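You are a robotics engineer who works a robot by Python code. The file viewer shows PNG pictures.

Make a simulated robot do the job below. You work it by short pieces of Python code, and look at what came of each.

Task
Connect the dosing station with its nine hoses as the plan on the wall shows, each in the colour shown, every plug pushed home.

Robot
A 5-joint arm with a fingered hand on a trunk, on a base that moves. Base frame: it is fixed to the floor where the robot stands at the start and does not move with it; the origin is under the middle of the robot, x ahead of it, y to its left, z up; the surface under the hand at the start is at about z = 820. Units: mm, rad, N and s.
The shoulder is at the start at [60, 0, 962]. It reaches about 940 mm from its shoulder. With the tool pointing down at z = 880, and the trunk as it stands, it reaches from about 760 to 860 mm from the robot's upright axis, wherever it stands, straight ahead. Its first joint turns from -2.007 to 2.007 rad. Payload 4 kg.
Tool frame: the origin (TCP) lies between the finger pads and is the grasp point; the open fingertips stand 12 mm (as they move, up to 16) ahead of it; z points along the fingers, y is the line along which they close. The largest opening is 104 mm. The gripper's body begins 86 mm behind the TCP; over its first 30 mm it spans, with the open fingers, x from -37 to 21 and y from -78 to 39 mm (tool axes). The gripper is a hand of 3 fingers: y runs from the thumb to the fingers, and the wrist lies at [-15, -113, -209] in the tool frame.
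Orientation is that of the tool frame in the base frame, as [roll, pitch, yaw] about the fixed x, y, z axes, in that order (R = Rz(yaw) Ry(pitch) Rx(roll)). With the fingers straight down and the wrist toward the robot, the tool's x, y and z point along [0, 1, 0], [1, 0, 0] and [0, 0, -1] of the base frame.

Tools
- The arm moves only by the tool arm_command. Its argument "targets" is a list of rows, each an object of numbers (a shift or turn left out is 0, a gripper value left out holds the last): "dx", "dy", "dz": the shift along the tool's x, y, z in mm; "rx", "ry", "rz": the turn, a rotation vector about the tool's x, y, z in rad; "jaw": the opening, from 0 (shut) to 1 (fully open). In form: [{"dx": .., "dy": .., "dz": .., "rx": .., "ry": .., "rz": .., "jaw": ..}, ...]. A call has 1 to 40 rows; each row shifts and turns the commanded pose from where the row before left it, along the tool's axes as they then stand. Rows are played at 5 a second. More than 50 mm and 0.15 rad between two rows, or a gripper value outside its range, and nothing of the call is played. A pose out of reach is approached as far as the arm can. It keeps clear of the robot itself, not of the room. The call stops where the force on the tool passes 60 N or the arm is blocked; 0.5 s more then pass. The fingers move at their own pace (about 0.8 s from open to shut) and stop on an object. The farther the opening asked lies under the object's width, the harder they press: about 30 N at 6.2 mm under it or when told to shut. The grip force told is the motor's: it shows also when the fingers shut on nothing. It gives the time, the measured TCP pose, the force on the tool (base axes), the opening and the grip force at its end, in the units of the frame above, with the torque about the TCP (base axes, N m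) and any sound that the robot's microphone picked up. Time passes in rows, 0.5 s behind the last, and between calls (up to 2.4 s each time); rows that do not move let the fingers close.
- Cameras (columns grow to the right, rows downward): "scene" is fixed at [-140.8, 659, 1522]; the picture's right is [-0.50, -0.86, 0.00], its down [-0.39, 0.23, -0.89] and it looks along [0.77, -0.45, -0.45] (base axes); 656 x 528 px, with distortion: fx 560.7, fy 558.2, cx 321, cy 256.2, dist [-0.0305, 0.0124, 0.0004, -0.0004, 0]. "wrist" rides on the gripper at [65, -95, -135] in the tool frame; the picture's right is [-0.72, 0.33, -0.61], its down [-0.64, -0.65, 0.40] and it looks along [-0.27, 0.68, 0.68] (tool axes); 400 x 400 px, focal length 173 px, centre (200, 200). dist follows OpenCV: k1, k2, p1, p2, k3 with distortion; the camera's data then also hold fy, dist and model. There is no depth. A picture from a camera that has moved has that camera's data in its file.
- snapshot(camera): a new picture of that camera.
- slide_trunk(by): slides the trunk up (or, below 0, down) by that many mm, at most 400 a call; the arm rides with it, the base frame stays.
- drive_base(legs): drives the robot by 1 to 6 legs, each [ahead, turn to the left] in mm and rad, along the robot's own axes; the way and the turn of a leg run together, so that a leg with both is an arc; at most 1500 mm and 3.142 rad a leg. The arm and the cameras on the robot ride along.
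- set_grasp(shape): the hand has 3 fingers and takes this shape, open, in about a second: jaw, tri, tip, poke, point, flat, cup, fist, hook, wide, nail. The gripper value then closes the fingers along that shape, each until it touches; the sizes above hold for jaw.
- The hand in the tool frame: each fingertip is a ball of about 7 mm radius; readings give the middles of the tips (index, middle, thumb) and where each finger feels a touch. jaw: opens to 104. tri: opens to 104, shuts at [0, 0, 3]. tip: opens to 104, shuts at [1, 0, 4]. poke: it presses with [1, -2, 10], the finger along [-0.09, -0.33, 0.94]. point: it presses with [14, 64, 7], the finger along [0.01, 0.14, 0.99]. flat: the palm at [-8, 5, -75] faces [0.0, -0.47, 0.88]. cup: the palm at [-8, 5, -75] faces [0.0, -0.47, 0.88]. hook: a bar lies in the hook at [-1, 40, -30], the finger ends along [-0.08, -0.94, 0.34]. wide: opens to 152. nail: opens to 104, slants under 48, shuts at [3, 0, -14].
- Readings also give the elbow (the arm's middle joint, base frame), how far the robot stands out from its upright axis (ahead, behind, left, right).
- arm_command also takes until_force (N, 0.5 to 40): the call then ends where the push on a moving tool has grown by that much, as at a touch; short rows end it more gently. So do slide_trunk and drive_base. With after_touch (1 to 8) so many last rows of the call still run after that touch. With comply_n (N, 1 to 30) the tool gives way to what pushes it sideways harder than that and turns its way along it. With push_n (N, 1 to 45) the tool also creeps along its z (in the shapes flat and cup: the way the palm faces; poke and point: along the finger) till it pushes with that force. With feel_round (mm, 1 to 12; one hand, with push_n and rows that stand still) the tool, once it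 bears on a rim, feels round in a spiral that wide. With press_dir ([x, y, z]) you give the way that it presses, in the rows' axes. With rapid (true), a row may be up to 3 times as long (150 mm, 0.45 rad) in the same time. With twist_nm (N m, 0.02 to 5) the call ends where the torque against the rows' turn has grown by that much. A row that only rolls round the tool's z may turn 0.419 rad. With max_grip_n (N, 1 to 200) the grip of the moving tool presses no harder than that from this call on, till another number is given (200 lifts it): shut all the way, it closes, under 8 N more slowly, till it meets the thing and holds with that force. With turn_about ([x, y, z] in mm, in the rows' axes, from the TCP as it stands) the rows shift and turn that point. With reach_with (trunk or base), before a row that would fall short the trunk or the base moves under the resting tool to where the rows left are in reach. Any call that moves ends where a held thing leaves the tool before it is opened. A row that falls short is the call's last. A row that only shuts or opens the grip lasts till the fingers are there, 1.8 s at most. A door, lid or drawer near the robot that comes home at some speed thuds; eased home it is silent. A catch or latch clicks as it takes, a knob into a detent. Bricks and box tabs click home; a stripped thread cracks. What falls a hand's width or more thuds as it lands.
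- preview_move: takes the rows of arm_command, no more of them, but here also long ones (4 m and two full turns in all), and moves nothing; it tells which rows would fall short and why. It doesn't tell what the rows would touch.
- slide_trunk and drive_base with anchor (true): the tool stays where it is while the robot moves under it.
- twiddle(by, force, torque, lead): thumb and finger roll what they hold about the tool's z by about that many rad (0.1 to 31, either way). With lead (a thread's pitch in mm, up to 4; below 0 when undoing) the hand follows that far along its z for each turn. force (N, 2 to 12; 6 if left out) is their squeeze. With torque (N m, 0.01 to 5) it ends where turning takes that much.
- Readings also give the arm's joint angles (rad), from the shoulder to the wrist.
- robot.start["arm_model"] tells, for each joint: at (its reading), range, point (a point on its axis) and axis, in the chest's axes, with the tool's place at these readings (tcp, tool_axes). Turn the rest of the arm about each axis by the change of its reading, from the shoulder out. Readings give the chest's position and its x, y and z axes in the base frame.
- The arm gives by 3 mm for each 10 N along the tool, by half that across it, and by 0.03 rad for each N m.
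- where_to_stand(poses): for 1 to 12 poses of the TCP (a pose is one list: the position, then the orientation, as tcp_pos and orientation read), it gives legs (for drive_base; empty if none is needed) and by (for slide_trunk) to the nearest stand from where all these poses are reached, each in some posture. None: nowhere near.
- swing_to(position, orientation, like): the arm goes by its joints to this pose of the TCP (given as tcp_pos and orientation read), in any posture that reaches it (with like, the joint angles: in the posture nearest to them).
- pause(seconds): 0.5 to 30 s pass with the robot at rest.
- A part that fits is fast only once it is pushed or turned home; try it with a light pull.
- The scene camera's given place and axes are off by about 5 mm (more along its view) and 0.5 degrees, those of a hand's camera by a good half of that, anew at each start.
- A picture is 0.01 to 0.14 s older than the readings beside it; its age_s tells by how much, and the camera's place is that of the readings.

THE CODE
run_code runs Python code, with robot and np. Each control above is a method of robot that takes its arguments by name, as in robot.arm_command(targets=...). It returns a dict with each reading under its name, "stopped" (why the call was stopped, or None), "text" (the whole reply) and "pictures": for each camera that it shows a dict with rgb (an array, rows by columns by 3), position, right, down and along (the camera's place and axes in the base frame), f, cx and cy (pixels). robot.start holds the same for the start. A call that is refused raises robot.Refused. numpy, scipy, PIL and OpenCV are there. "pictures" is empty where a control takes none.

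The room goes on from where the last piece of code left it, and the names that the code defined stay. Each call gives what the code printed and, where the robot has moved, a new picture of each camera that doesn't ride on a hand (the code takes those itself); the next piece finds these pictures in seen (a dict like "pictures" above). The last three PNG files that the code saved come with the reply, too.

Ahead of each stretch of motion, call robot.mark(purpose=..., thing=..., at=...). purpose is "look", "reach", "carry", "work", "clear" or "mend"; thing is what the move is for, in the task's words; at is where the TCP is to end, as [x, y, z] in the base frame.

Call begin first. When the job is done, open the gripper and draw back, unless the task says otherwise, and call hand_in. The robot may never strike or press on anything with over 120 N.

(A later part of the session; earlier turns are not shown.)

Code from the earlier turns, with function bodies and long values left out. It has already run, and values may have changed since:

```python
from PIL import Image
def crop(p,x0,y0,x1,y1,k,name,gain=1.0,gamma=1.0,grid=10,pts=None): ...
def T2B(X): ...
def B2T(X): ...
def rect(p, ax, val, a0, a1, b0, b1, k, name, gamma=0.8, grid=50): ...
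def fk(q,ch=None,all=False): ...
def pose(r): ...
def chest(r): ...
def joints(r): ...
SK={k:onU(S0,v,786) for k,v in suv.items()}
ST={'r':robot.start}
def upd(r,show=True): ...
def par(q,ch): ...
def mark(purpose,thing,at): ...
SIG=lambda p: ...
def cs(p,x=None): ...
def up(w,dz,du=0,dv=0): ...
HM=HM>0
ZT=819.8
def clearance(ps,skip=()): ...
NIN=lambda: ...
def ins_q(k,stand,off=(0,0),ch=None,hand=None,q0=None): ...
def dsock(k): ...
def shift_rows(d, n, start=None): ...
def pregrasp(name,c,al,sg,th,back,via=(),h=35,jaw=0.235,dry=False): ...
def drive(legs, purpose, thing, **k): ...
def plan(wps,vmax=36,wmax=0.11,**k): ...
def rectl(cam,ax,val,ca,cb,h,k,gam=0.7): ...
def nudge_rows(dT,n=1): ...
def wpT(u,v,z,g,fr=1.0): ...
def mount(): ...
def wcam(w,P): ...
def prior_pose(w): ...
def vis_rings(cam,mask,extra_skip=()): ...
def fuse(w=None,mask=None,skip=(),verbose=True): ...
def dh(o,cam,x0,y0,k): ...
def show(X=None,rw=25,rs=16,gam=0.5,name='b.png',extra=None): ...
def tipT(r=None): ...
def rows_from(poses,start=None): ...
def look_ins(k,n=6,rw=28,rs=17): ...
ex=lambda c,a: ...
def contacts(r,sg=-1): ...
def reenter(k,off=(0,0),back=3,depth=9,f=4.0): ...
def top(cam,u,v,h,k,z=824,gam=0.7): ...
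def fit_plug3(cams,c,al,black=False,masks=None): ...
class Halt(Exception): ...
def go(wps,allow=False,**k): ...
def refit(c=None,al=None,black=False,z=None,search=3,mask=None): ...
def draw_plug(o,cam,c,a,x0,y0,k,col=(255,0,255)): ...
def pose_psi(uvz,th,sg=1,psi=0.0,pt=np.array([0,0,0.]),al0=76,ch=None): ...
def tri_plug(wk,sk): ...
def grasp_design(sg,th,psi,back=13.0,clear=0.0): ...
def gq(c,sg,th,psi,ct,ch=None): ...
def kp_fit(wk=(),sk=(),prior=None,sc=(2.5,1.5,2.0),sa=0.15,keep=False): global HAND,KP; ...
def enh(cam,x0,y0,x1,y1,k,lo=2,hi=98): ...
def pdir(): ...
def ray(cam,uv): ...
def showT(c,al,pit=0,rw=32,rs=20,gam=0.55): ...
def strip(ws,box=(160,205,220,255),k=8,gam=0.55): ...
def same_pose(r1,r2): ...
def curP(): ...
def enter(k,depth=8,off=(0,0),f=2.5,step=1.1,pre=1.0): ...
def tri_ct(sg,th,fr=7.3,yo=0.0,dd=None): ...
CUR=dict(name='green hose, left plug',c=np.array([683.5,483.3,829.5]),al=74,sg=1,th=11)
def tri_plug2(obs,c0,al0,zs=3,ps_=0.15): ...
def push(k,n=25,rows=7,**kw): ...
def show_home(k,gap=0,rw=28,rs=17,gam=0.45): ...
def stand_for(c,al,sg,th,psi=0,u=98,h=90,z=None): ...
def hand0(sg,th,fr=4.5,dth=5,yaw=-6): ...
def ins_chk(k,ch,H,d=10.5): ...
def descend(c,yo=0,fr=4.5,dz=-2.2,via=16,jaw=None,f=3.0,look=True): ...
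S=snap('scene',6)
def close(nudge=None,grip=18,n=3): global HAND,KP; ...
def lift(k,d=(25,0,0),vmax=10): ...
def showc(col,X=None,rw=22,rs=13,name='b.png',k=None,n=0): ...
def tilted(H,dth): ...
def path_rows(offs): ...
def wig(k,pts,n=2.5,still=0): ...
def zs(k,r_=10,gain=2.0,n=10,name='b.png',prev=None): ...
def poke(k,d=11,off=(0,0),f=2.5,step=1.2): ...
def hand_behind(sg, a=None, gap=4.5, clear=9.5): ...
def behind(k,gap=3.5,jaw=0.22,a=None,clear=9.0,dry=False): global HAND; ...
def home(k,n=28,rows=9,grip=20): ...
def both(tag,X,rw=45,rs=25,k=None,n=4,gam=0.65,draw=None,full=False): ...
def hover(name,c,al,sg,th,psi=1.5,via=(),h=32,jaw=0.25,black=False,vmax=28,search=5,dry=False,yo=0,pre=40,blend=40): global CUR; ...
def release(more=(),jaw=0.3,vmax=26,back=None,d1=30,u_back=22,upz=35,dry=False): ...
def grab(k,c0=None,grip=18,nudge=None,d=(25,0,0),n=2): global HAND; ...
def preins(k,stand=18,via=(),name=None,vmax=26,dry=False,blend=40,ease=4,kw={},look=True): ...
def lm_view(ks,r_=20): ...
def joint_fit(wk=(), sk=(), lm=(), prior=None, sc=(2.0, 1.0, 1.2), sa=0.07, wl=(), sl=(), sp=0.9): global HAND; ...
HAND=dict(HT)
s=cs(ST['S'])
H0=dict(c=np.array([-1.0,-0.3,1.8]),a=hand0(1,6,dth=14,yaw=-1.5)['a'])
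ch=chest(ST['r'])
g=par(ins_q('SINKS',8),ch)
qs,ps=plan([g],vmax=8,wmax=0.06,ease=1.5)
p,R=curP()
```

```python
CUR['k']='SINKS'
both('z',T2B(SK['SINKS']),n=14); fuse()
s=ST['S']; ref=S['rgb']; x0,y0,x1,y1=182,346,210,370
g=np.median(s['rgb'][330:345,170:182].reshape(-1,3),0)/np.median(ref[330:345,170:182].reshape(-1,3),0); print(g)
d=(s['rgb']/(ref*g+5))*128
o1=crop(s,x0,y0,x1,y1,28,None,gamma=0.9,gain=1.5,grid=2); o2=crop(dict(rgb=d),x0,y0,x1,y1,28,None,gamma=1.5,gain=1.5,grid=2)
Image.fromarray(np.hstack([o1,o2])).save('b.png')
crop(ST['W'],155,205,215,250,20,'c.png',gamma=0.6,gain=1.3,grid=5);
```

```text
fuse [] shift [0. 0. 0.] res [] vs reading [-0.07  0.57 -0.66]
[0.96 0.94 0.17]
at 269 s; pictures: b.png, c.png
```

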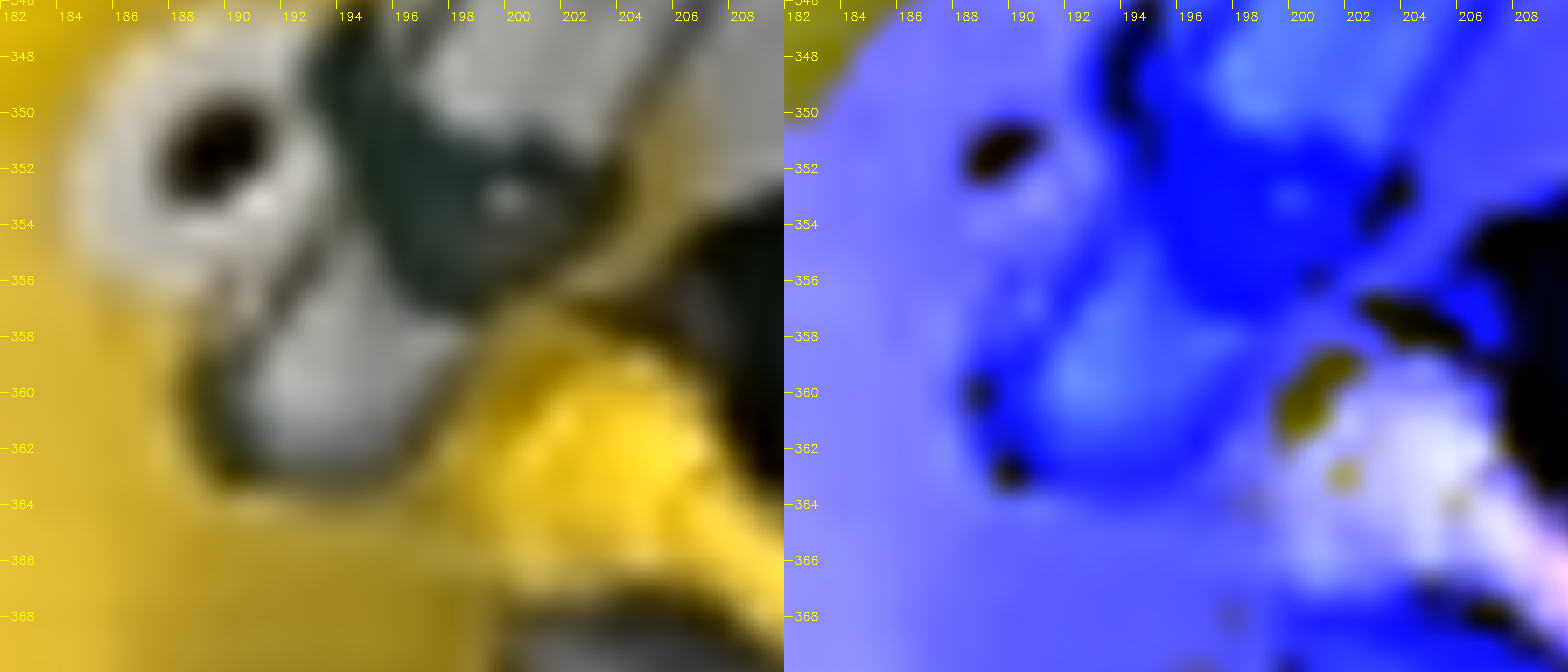

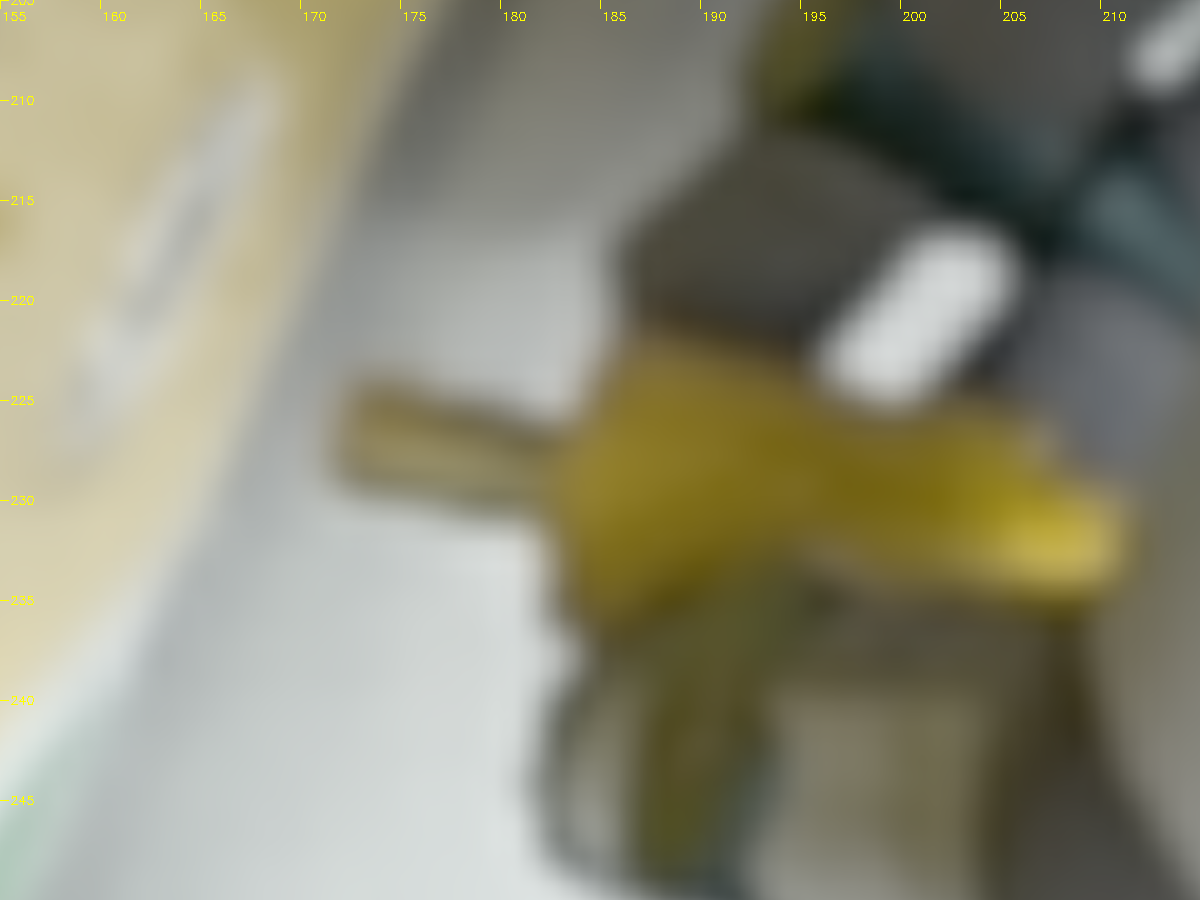

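```python
H0=dict(c=np.array([-0.5,-0.8,1.5]),a=hand0(1,6,dth=22,yaw=-8)['a'])
joint_fit(wk=[(21.3,(174.3,227.0),0.5),(12,(184.3,229.0),0.6),(-12,(206.0,233.3),1.0)],sk=[(21.3,(191.2,357.0),0.6),(-12,(203.0,362.4),0.5),(-19.5,(206.2,364.3),0.7)],
  lm=[('SINKS',12,(163.5,218.3),0.4),('KITCHEN',-12,(153.2,293.8),0.7),('GLASS',-12,(217.5,156.4),0.7)],prior=H0,sa=(0.12,0.15),sc=(2,1.5,2))
p,R=curP(); show(p+R@(HAND['c']+12*HAND['a']),rw=28,rs=17,gam=0.65,extra=dsock('SINKS'))
T=np.array(ST['r']['fingertips']); c,a=HAND['c'],HAND['a']; e1=np.array([0,1.,0]); e1-=a*(e1@a); e1/=np.linalg.norm(e1); e2=np.cross(a,e1); print([[round(float((t-c)@e),1) for e in(a,e1,e2)] for t in T])
```

```text
shift [-0.63 -0.68 -0.12] c [ 0.29 -1.16 -0.49] theta 34.6 yaw -7.6 res [ 0.2 -0.5  1.  -0.2  0.5  0.3  0.8  0.1 -1.7 -0.  -0.4  0.8  0.3  0.   1.   0.8  0.2 -0.2] tip sd [0.45 0.58 1.2 ]
tip-socket [-9.58  5.5  -2.8 ] [13.13 -3.73]
[[7.5, 13.7, -1.1], [-9.6, 13.6, 10.0], [1.8, -10.3, 3.2]]
at 269 s; pictures: b.png
```

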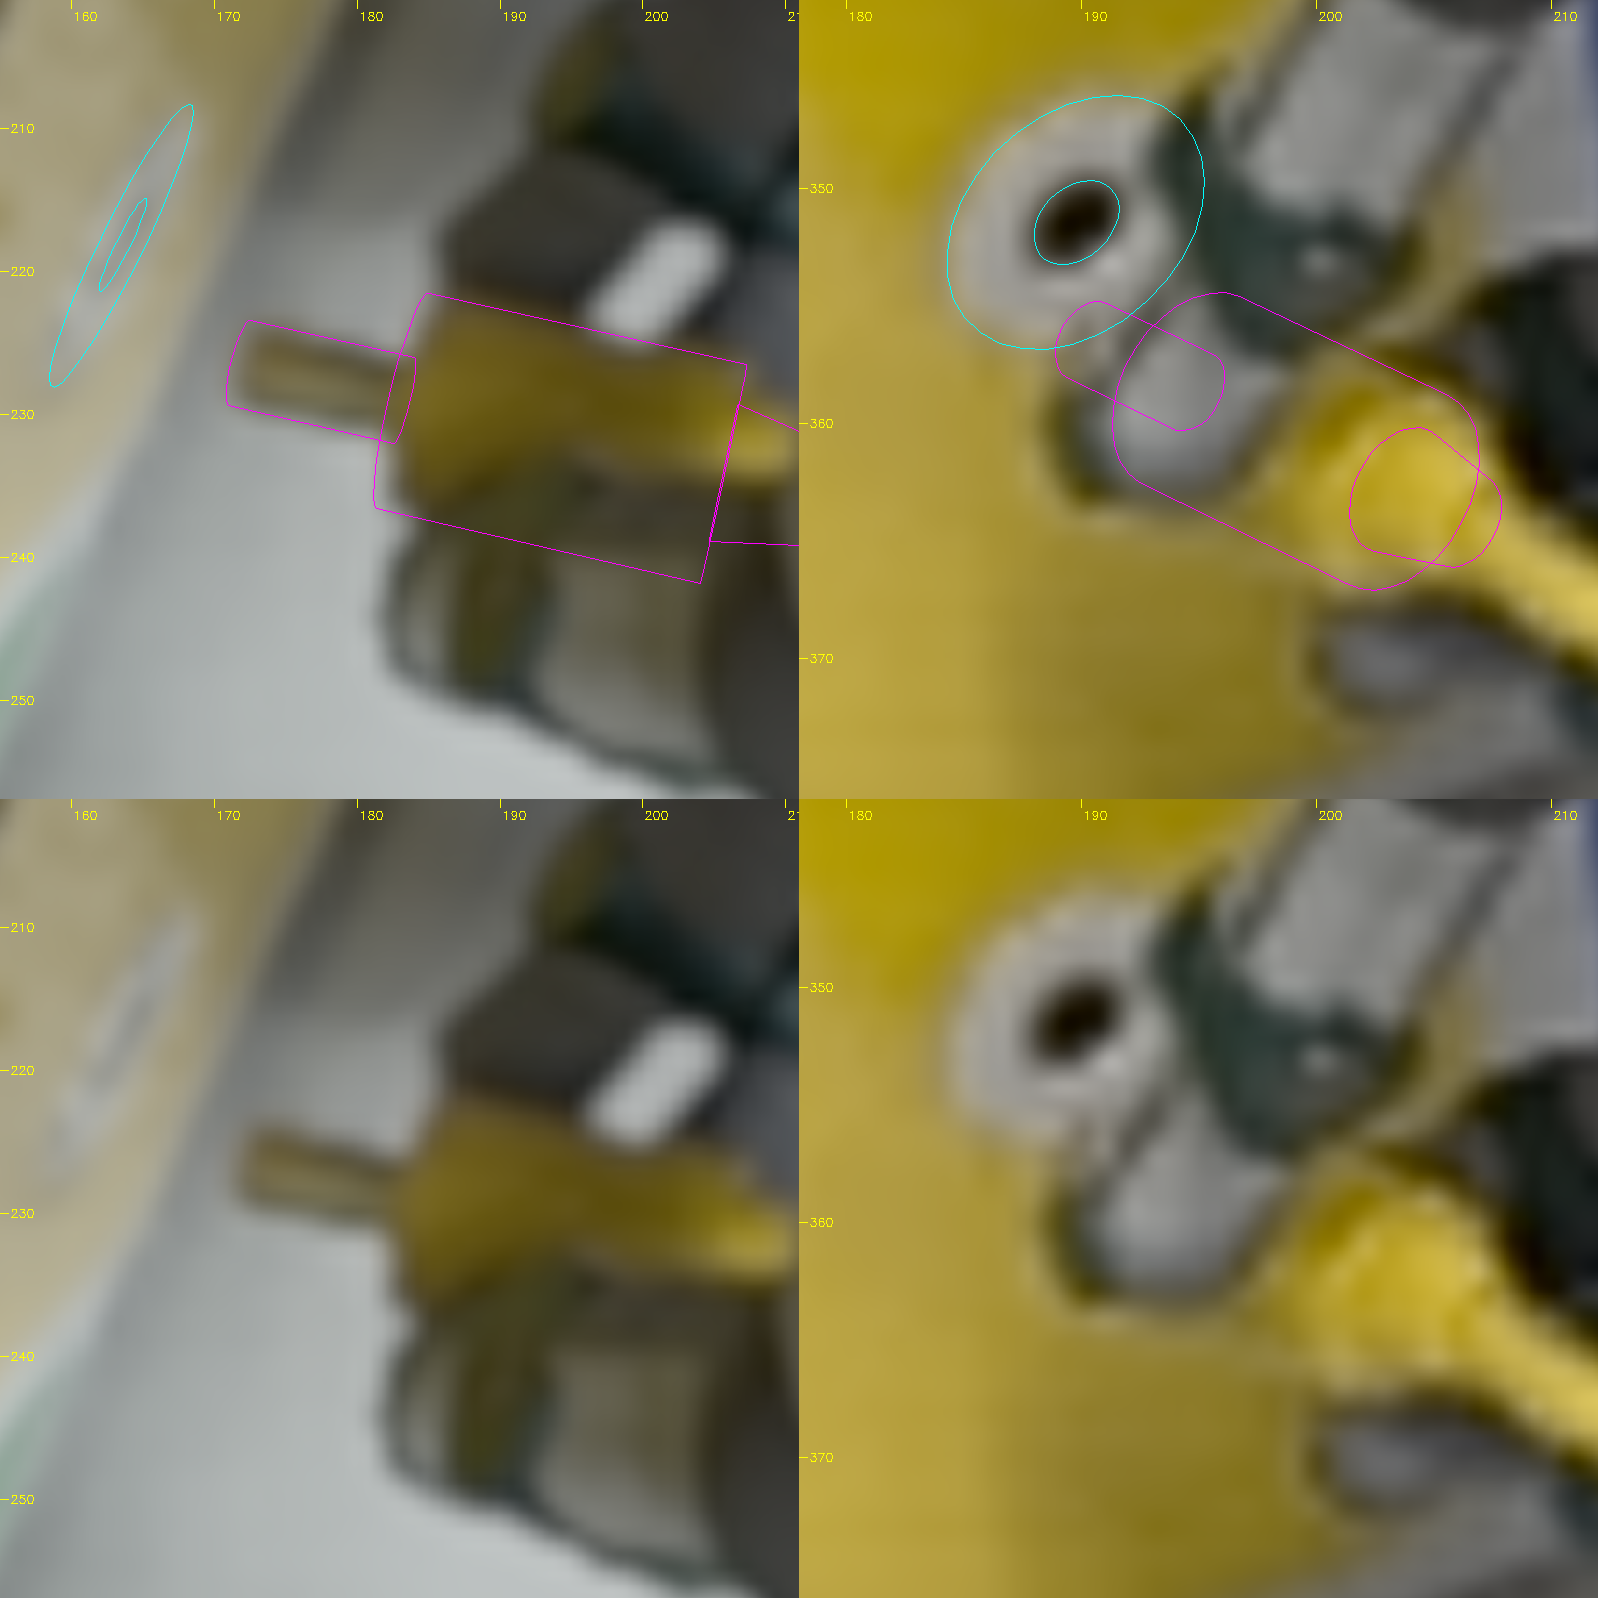

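```python
HT=dict(HAND); HAND=tilted(HT,-11); HAND['c']=HT['c']+23*HT['a']-23*HAND['a']
ch=chest(ST['r']); g=par(ins_q('SINKS',2.0,off=(-0.3,0.3)),ch); qs,ps=plan([g],vmax=5,wmax=0.04,ease=1.5); print(len(qs),clearance(ps),clearance([fk(ins_q('SINKS',-10),ch)]))
mark('mend','yellow plug at SINKS',g[:3]); r=upd(robot.arm_command(targets=rows_from(ps),max_grip_n=17)); HAND=dict(HT)
look_ins('SINKS',n=12); lm_view(['KITCHEN','GLASS']); p,R=curP(); show(p+R@(HAND['c']+14*HAND['a']),rw=24,rs=14,gam=0.7,extra=dsock('SINKS'))
```

```text
4 {'can': (15.3, 0), 'plug GLASS': (7.5, 6)} {'can': (3.3, 0), 'plug GLASS': (11.3, 6)}
t 270.2 stop None tcpT [743.51 317.39 899.6 ] F_T [-0.28  0.14 -0.5 ] Tq [0.05 0.01 0.07] w 10.3 gf 16.6 tips [[6.6, 13.3, 3.5], [-10.9, 11.3, 2.8], [0.8, -11.8, 3.3]] q [1.12 0.89 1.13 0.84 2.41] base [101.22 -71.73] 89.8 cz 1049.9 {'touch': [[6.0, 9.4, 3.9], [-9.0, 7.9, 0.3], [1.3, -7.3, 3.7]], "joints allow a turn about the tool's z of": [0.0, 0.0]}
fuse [] shift [0. 0. 0.] res [] vs reading [-0.33  1.03 -0.14]
tip-socket [-0.26  0.21  1.95] [ 8.09 -6.81]
at 272 s; pictures: scene, c.png, b.png
```

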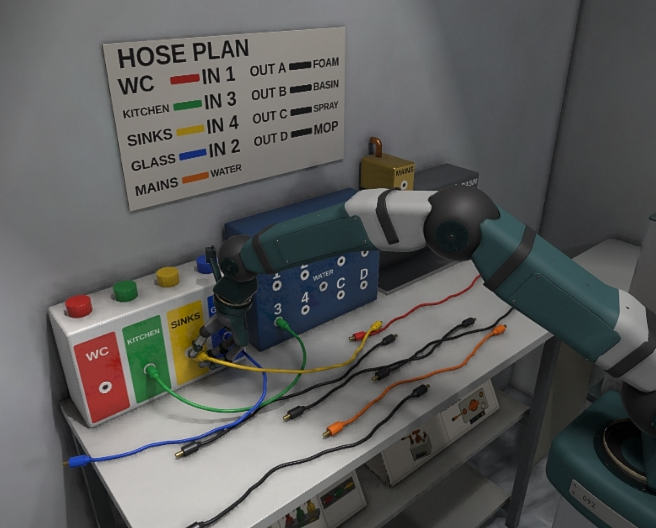

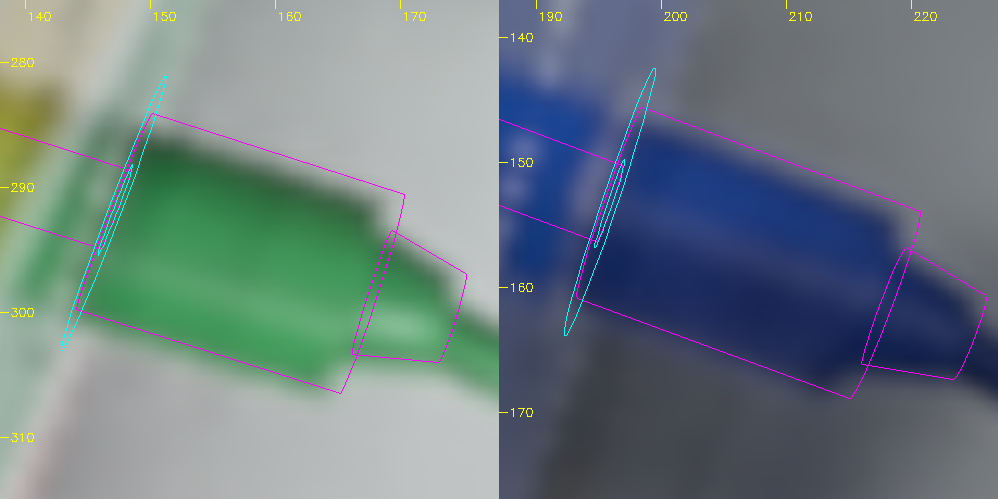

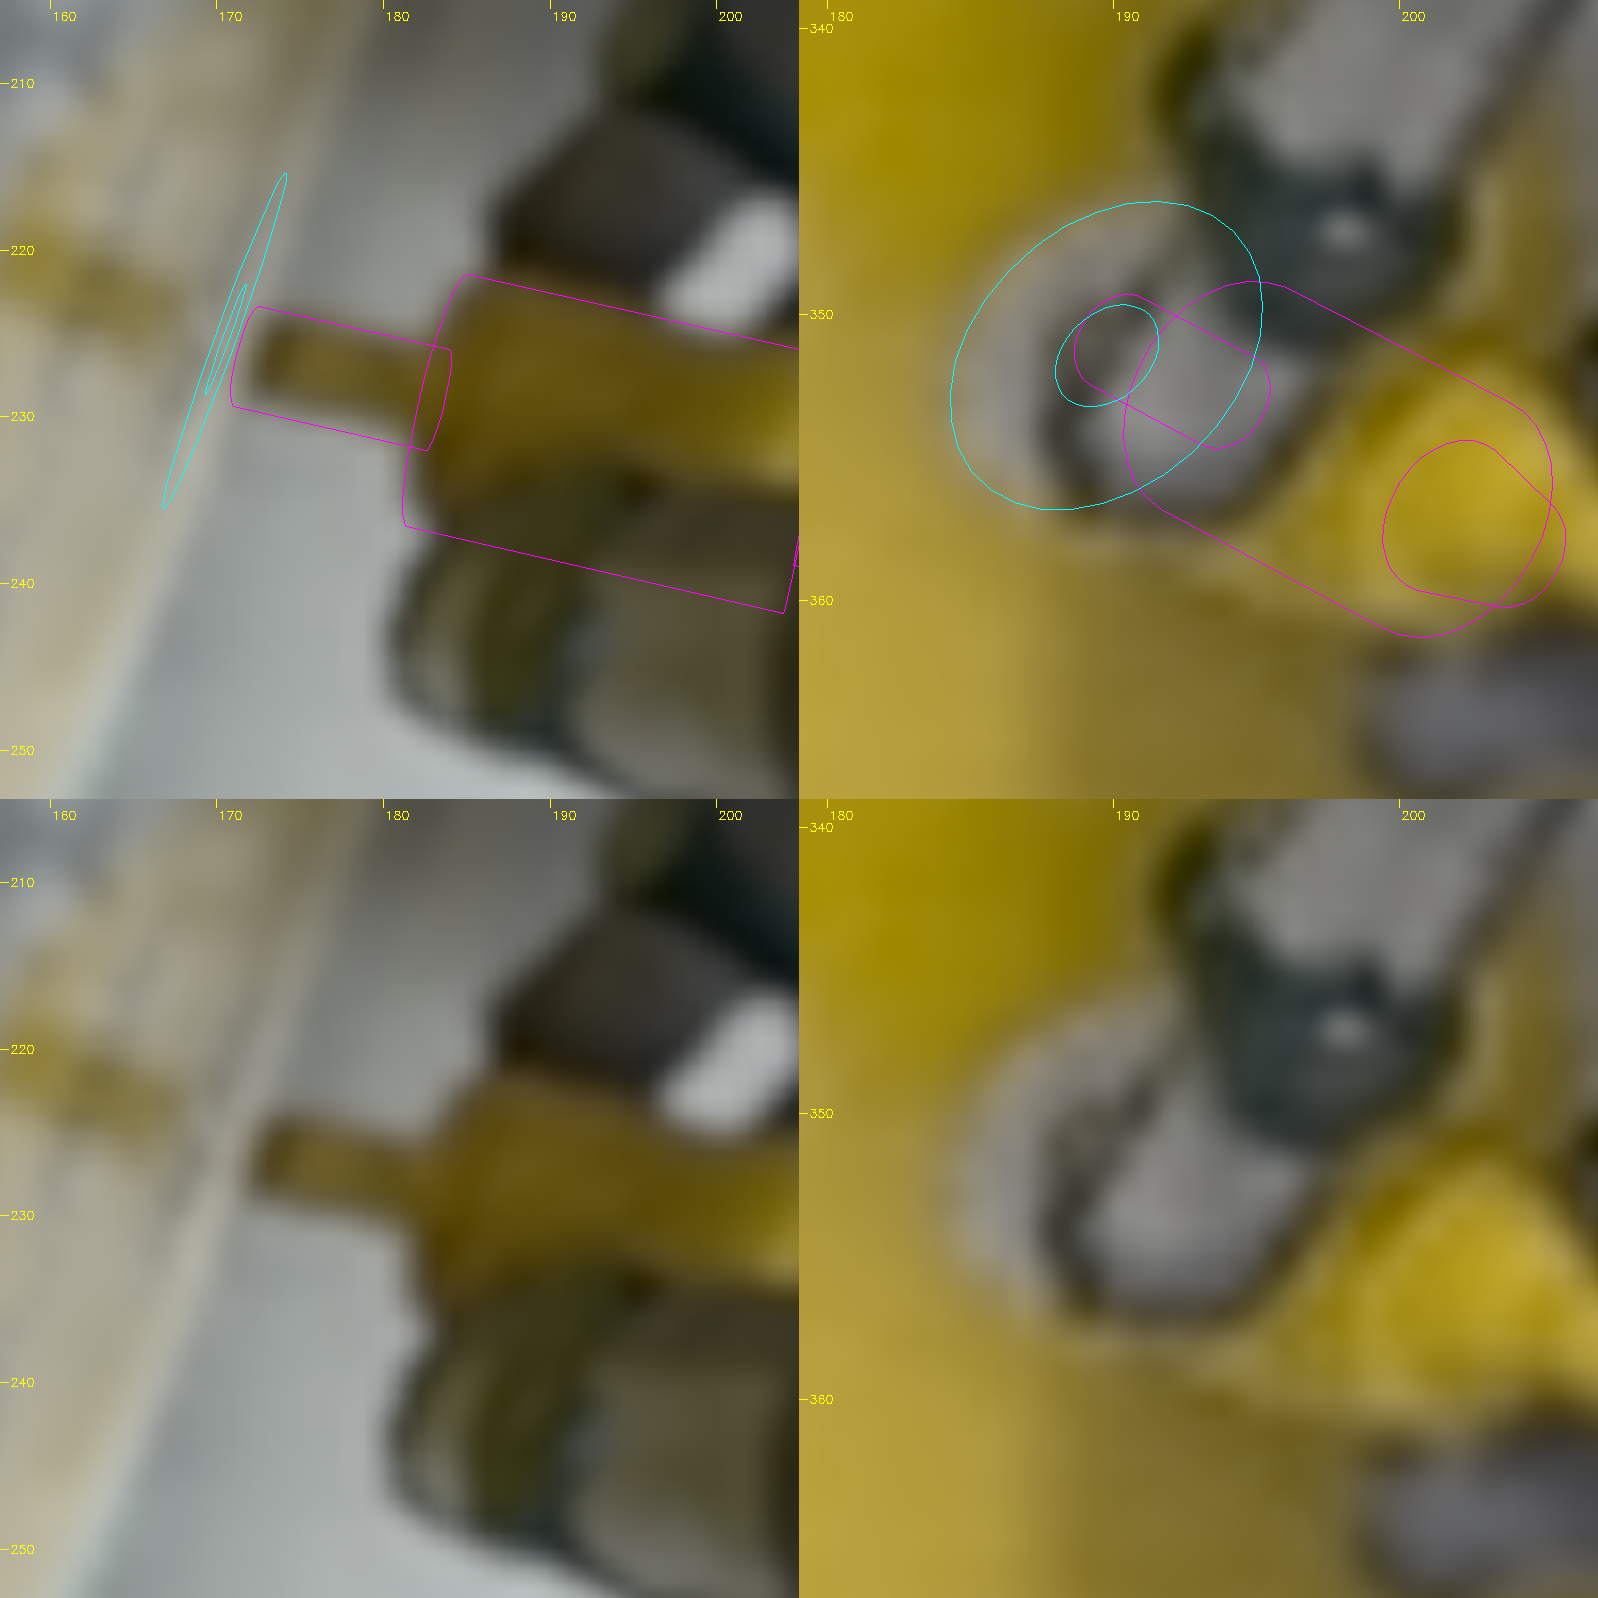

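```python
t=poke('SINKS',d=8,off=(0.2,-1.6),f=3,step=1.0)
look_ins('SINKS',n=12); lm_view(['KITCHEN','GLASS']); p,R=curP(); show(p+R@(HAND['c']+14*HAND['a']),rw=24,rs=14,gam=0.7,extra=dsock('SINKS'))
```

```text
t 274.3 stop stopped in row 8: the force on the tool changed by as much as was asked; the commanded pose now lies on the row's line, as far along as the tool got tcpT [746.26 318.18 896.4 ] F_T [-2.21 -0.57 -0.1 ] Tq [-0.02  0.02  0.03] w 10.2 gf 16.9 tips [[6.6, 13.3, 3.5], [-10.9, 11.3, 2.8], [0.9, -11.8, 3.5]] q [1.12 0.91 1.1  0.85 2.41] base [101.22 -71.73] 89.8 cz 1049.9 {'touch': [[6.2, 8.8, 3.7], [-8.0, 7.7, -0.2], [0.7, -6.5, 3.2]], "joints allow a turn about the tool's z of": [0.0, 0.0], 'stopped in row 8': "the force on the tool changed by as much as was asked; the commanded pose now lies on the row's line, as far along as the tool got"}
tip-socket [ 2.82 -0.01 -1.14]
fuse [] shift [0. 0. 0.] res [] vs reading [-0.09  0.38 -0.54]
tip-socket [ 2.73  0.36 -1.69] [ 8.13 -6.9 ]
at 274 s; pictures: scene, c.png, b.png
```

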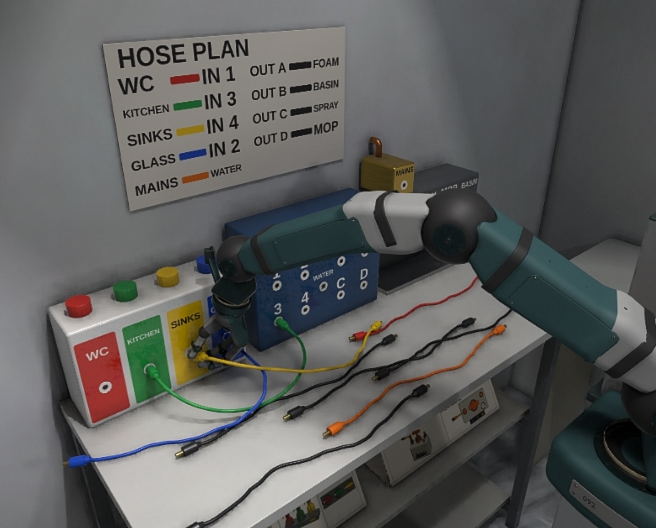

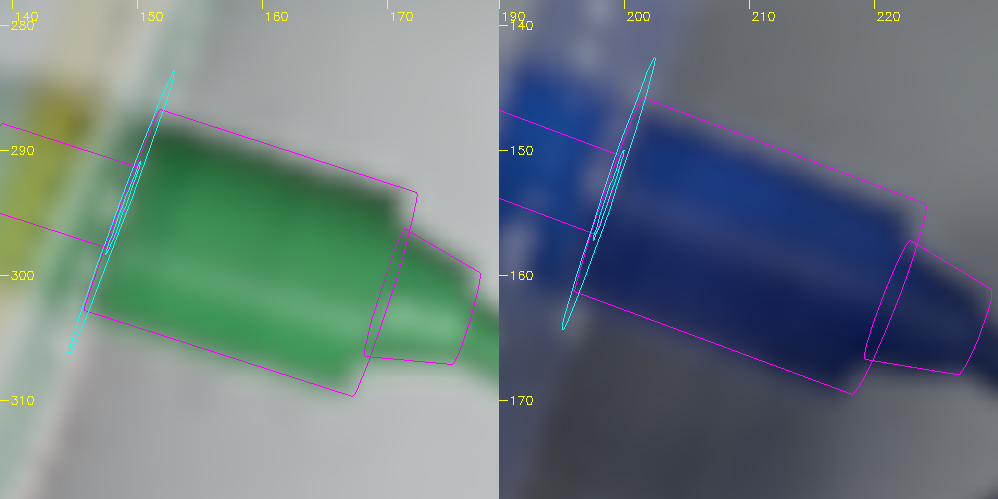

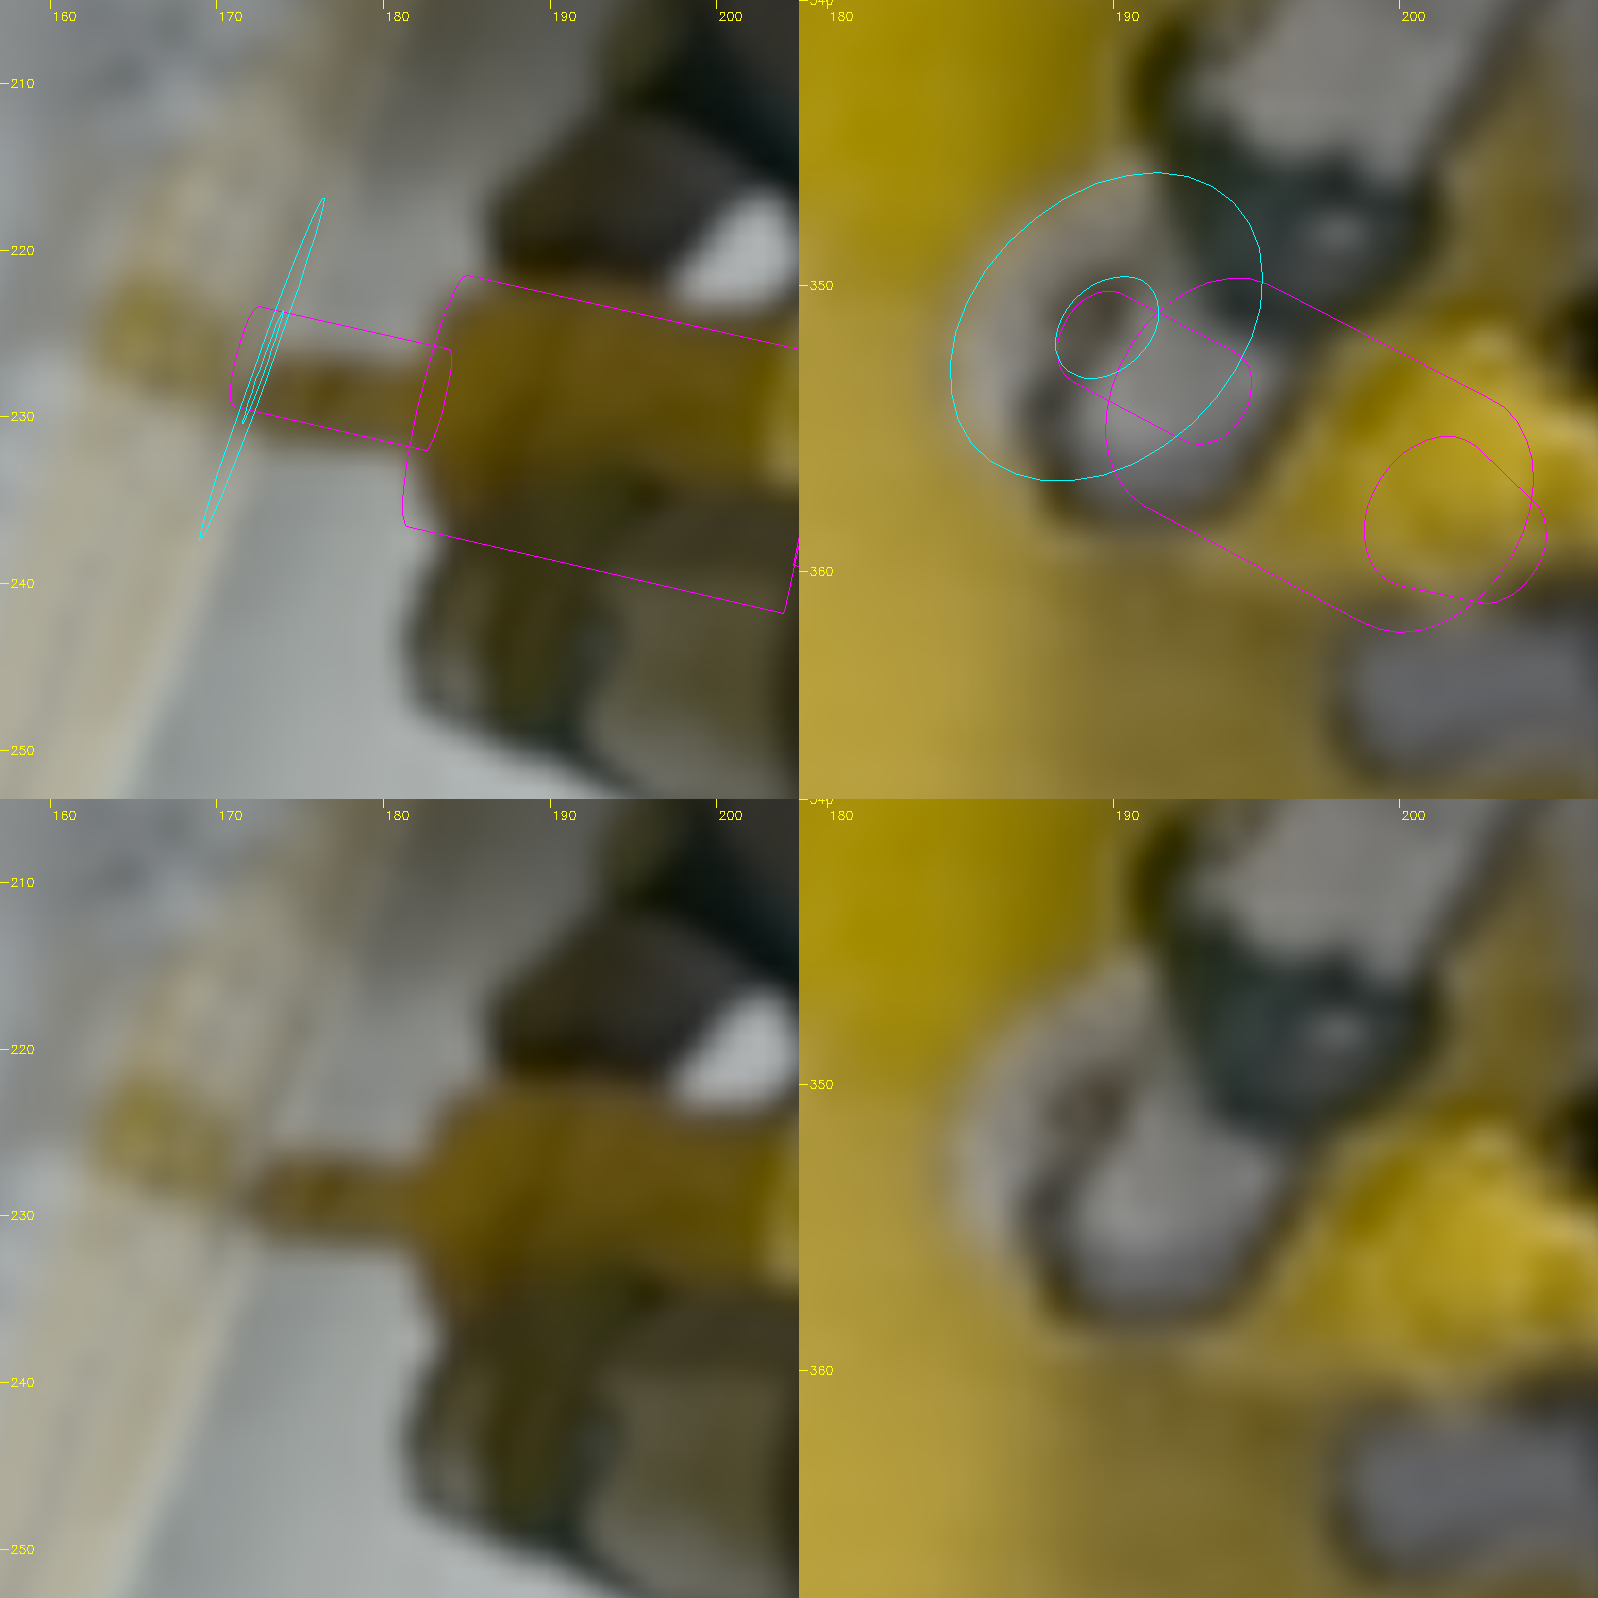

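```python
s=cs(ST['S']); rect(s,2,823,-200,550,420,780,2.2,'b.png',gamma=0.7,grid=50)
ch=chest(ST['r'])
for c in ([555,335],[550,300],[545,380]):
    q,e,al=gq(np.r_[c,ZT+8],1,3,1,tri_ct(1,3,4.5),ch); print(c,q,e,al)
print(tri_ct(1,3,4.5),tri_ct(1,6,4.5))
```

```text
[555, 335] [ 0.95  0.6   1.94 -0.06  0.08] 9.987806075097216e-13 121.51825741190079
[550, 300] [ 1.    0.55  2.03 -0.11  0.08] 1.718070580358291e-13 118.83091671111126
[545, 380] [ 0.88  0.64  1.86 -0.02  0.08] 1.9939249079217951e-13 125.64016635746574
[-1.55 -0.7   4.69] [-1.68 -0.7   5.35]
at 274 s; pictures: b.png
```

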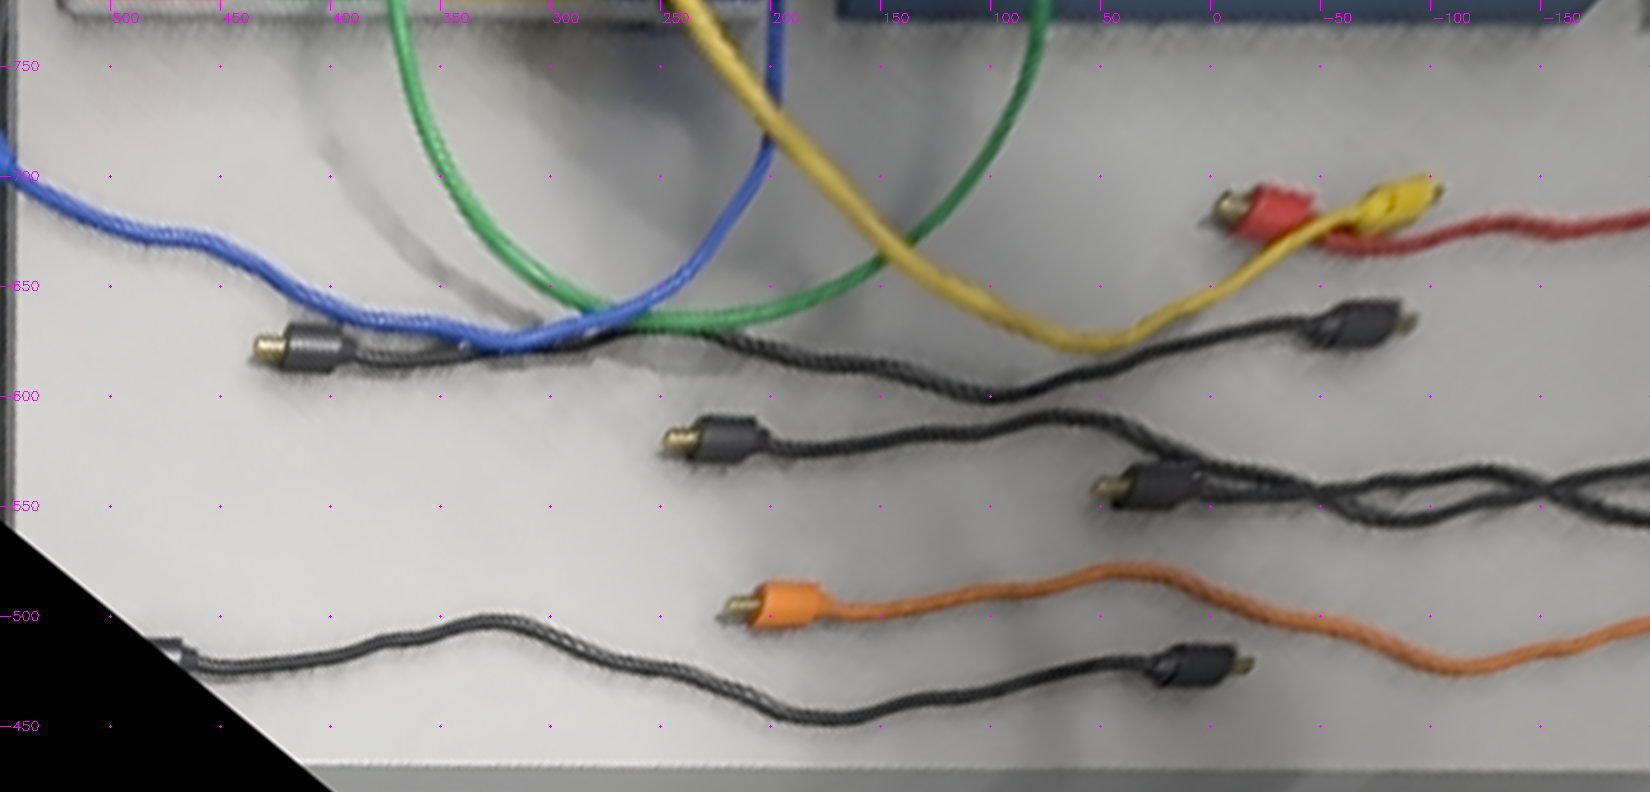

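```python
ch=chest(ST['r']); cT=np.array([553,345,ZT+8]); q,e,al=gq(cT,1,3,1,tri_ct(1,3,4.5),ch); g=par(q,ch)
wps=[wpT(712,322,915,g,0.05),wpT(630,340,915,g,0.6),up(g,45),up(g,12)]
qs,ps=plan(wps,vmax=24,ease=3); print(len(qs),clearance(ps))
mark('mend','lay the yellow plug down to grip it anew',g[:3]); r=go(wps,vmax=24,ease=3)
both('above',T2B(cT),n=6,full=True); fuse(mask=HM); show()
```

```text
26 {'can': (13.6, 0), 'plug GLASS': (12.6, 6)}
26 rows max 15.2 0.119 every row is in reach
t 279.7 stop None tcpT [552.69 347.64 846.8 ] F_T [ 0.05 -0.31 -0.3 ] Tq [-0.03  0.03 -0.02] w 10.0 gf 16.6 tips [[5.5, 13.1, 3.5], [-10.5, 10.0, 3.4], [0.2, -13.9, 2.8]] q [ 0.94  0.58  1.92 -0.02  0.09] base [101.22 -71.73] 89.8 cz 1049.9 {'touch': [[5.5, 8.8, 4.6], [-8.4, 6.1, 0.2], [0.8, -8.1, 3.2]], "joints allow a turn about the tool's z of": [0.0, 0.0]}
  err [-0.13  1.21  2.23] [ 0.4  2.5 -0.5]
fuse ['WC'] shift [ 0.08 -0.28 -0.12] res [0.  0.1] vs reading [ 0.37 -0.21 -0.12]
at 280 s; pictures: scene, a.png, b.png
```

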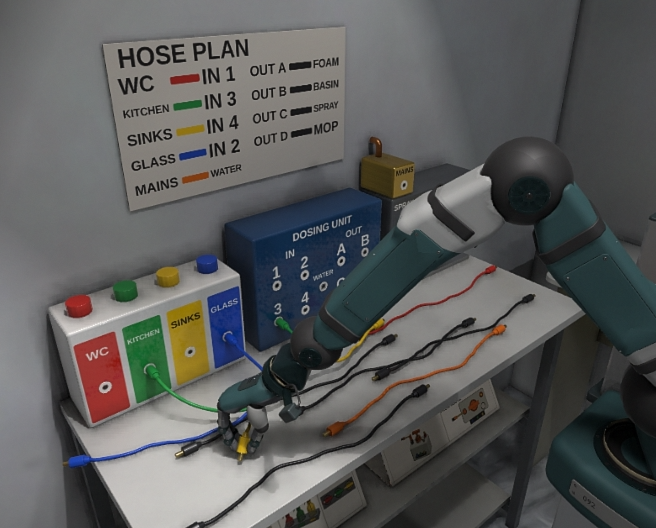

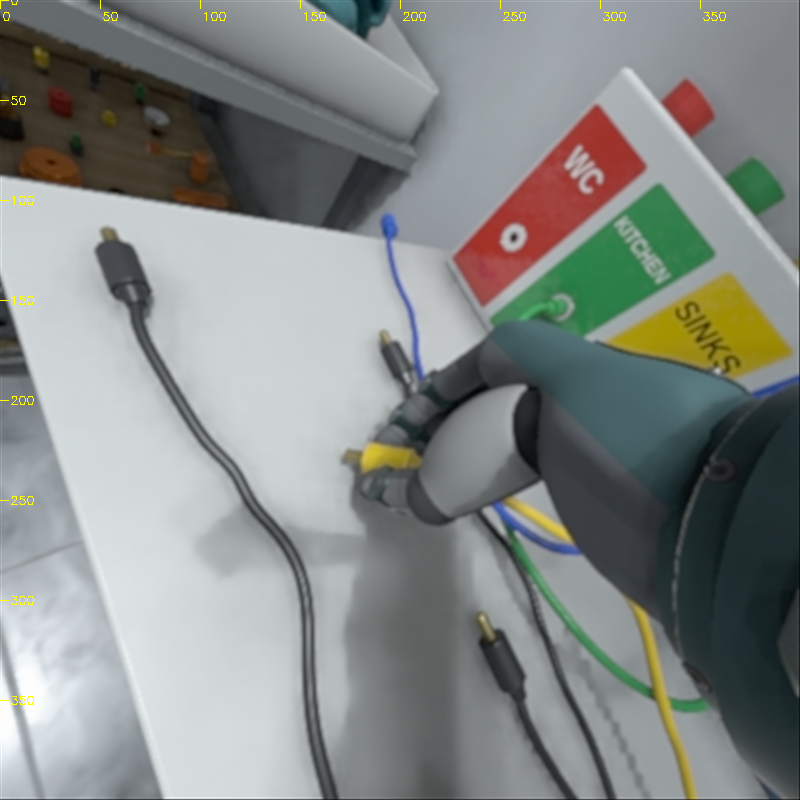

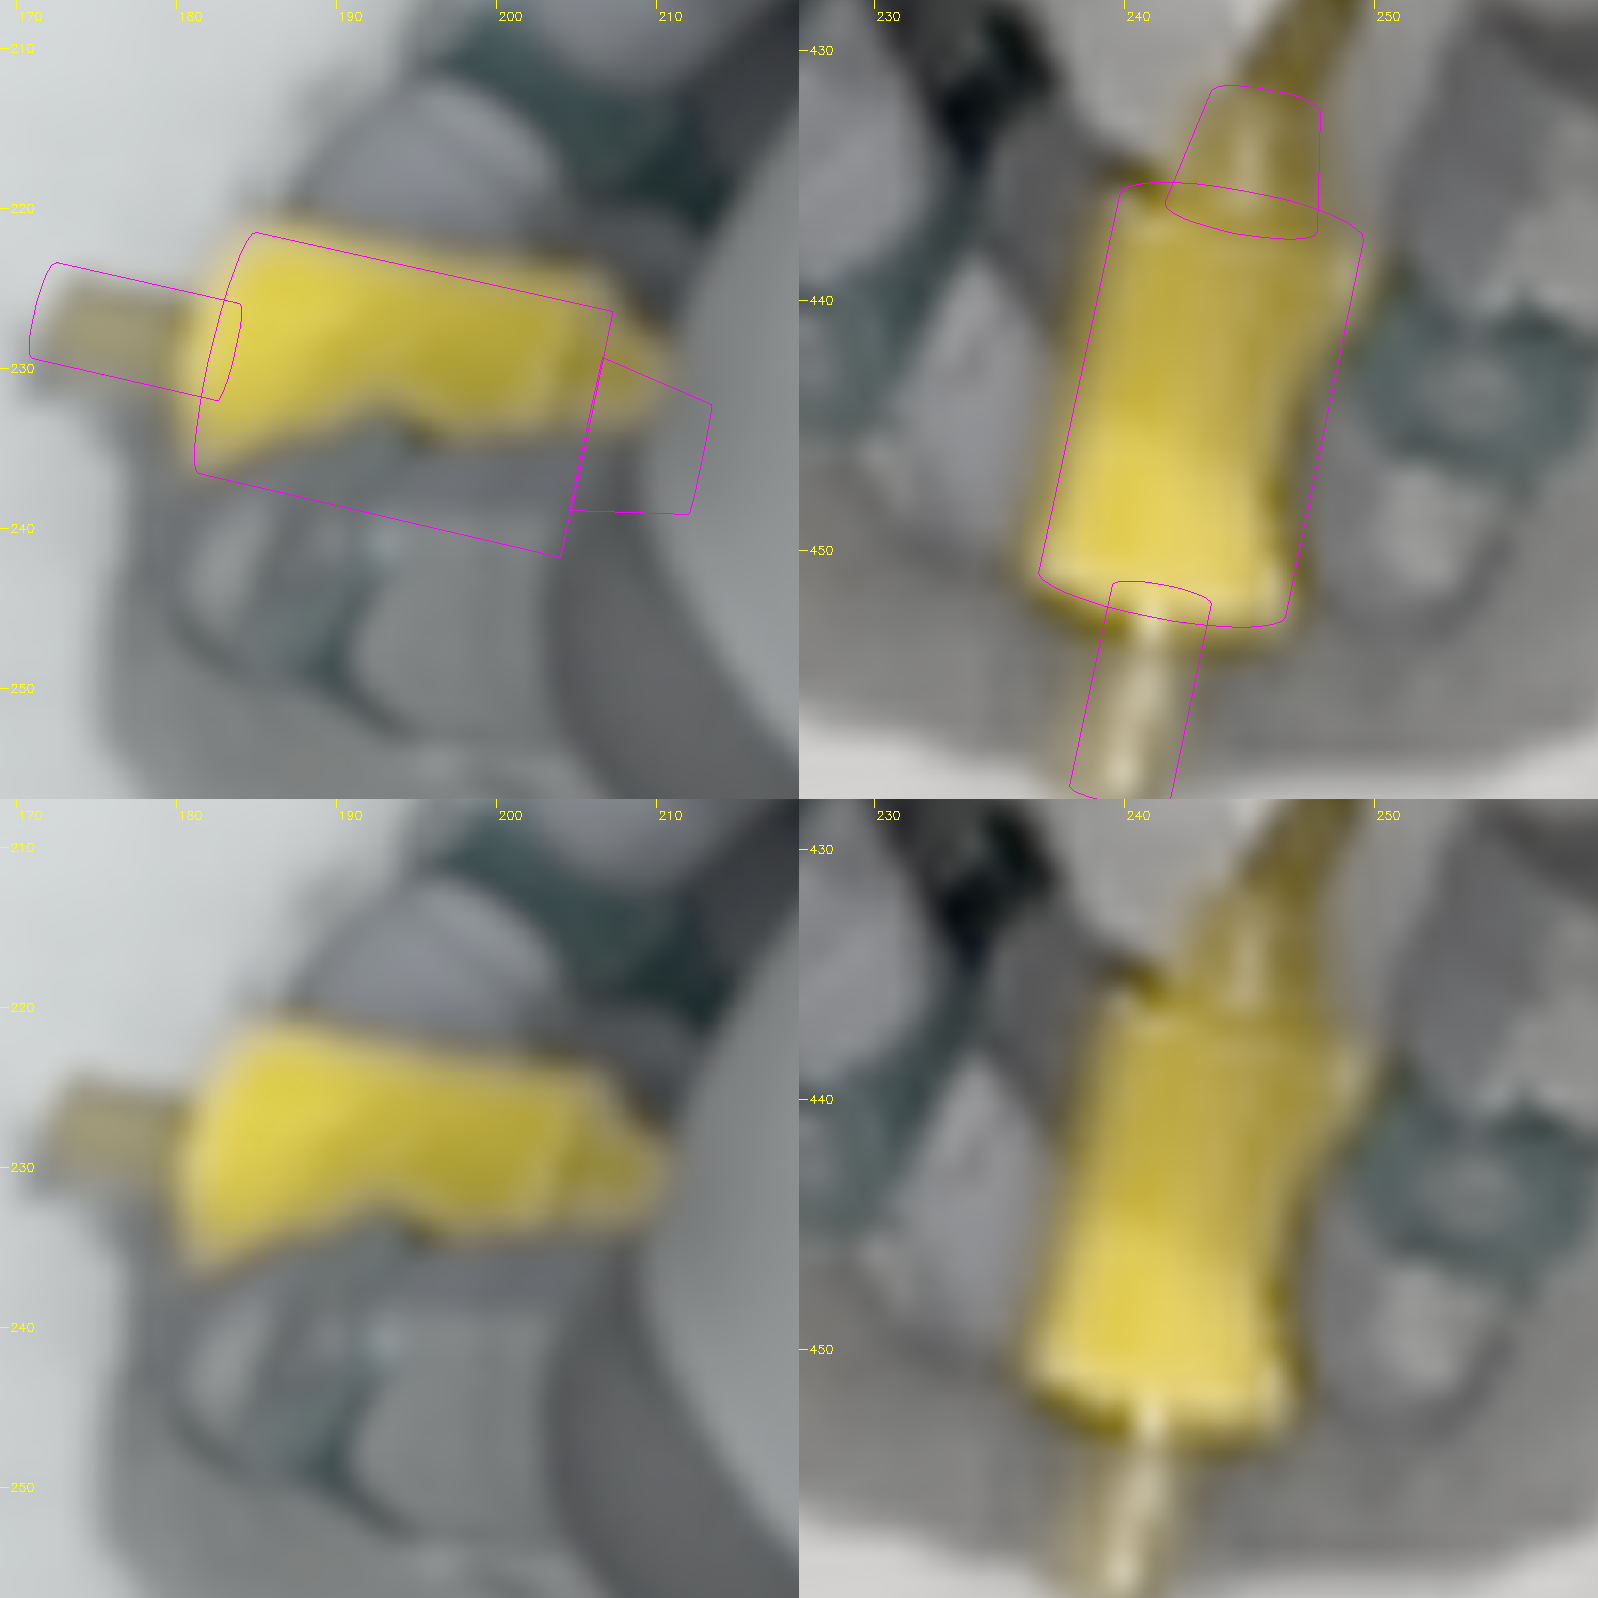

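```python
ch=chest(ST['r']); z0=B2T(curP()[0])[2]; g0=par(joints(ST['r']),ch); gd=np.r_[curP()[0],g[3:]]; gd=up(gd,833.3-z0)
qs,ps=plan([gd],vmax=5,ease=1.2); rows=rows_from(ps)+[dict(jaw=0.24),{}]
r=upd(robot.arm_command(targets=rows))
both('laid',T2B(cT),n=8,full=True); fuse(mask=HM); CUR.update(c=cT.copy(),al=120,sg=1,th=3,psi=1); o=refit(cT,120,search=4)
```

```text
t 281.6 stop None tcpT [553.9  346.95 832.5 ] F_T [-0.28  0.14 -0.9 ] Tq [-0.02  0.01 -0.01] w 25.9 gf 0.1 tips [[6.4, 19.2, 3.7], [-10.6, 19.3, 3.8], [-0.4, -21.0, 3.6]] q [ 0.94  0.61  1.92 -0.04  0.09] base [101.22 -71.73] 89.8 cz 1049.9 {'mean force': [-0.49, -0.39, -0.37], "joints allow a turn about the tool's z of": [0.0, 0.0]}
fuse ['WC'] shift [ 0.1  -0.18  0.1 ] res [0.1 0. ] vs reading [0.02 0.33 0.09]
[559.32 344.95 828.4 ] 136.9 10.6
[555.58 346.16 828.4 ] 121.9 18.7
at 282 s; pictures: scene, a.png, b.png
```

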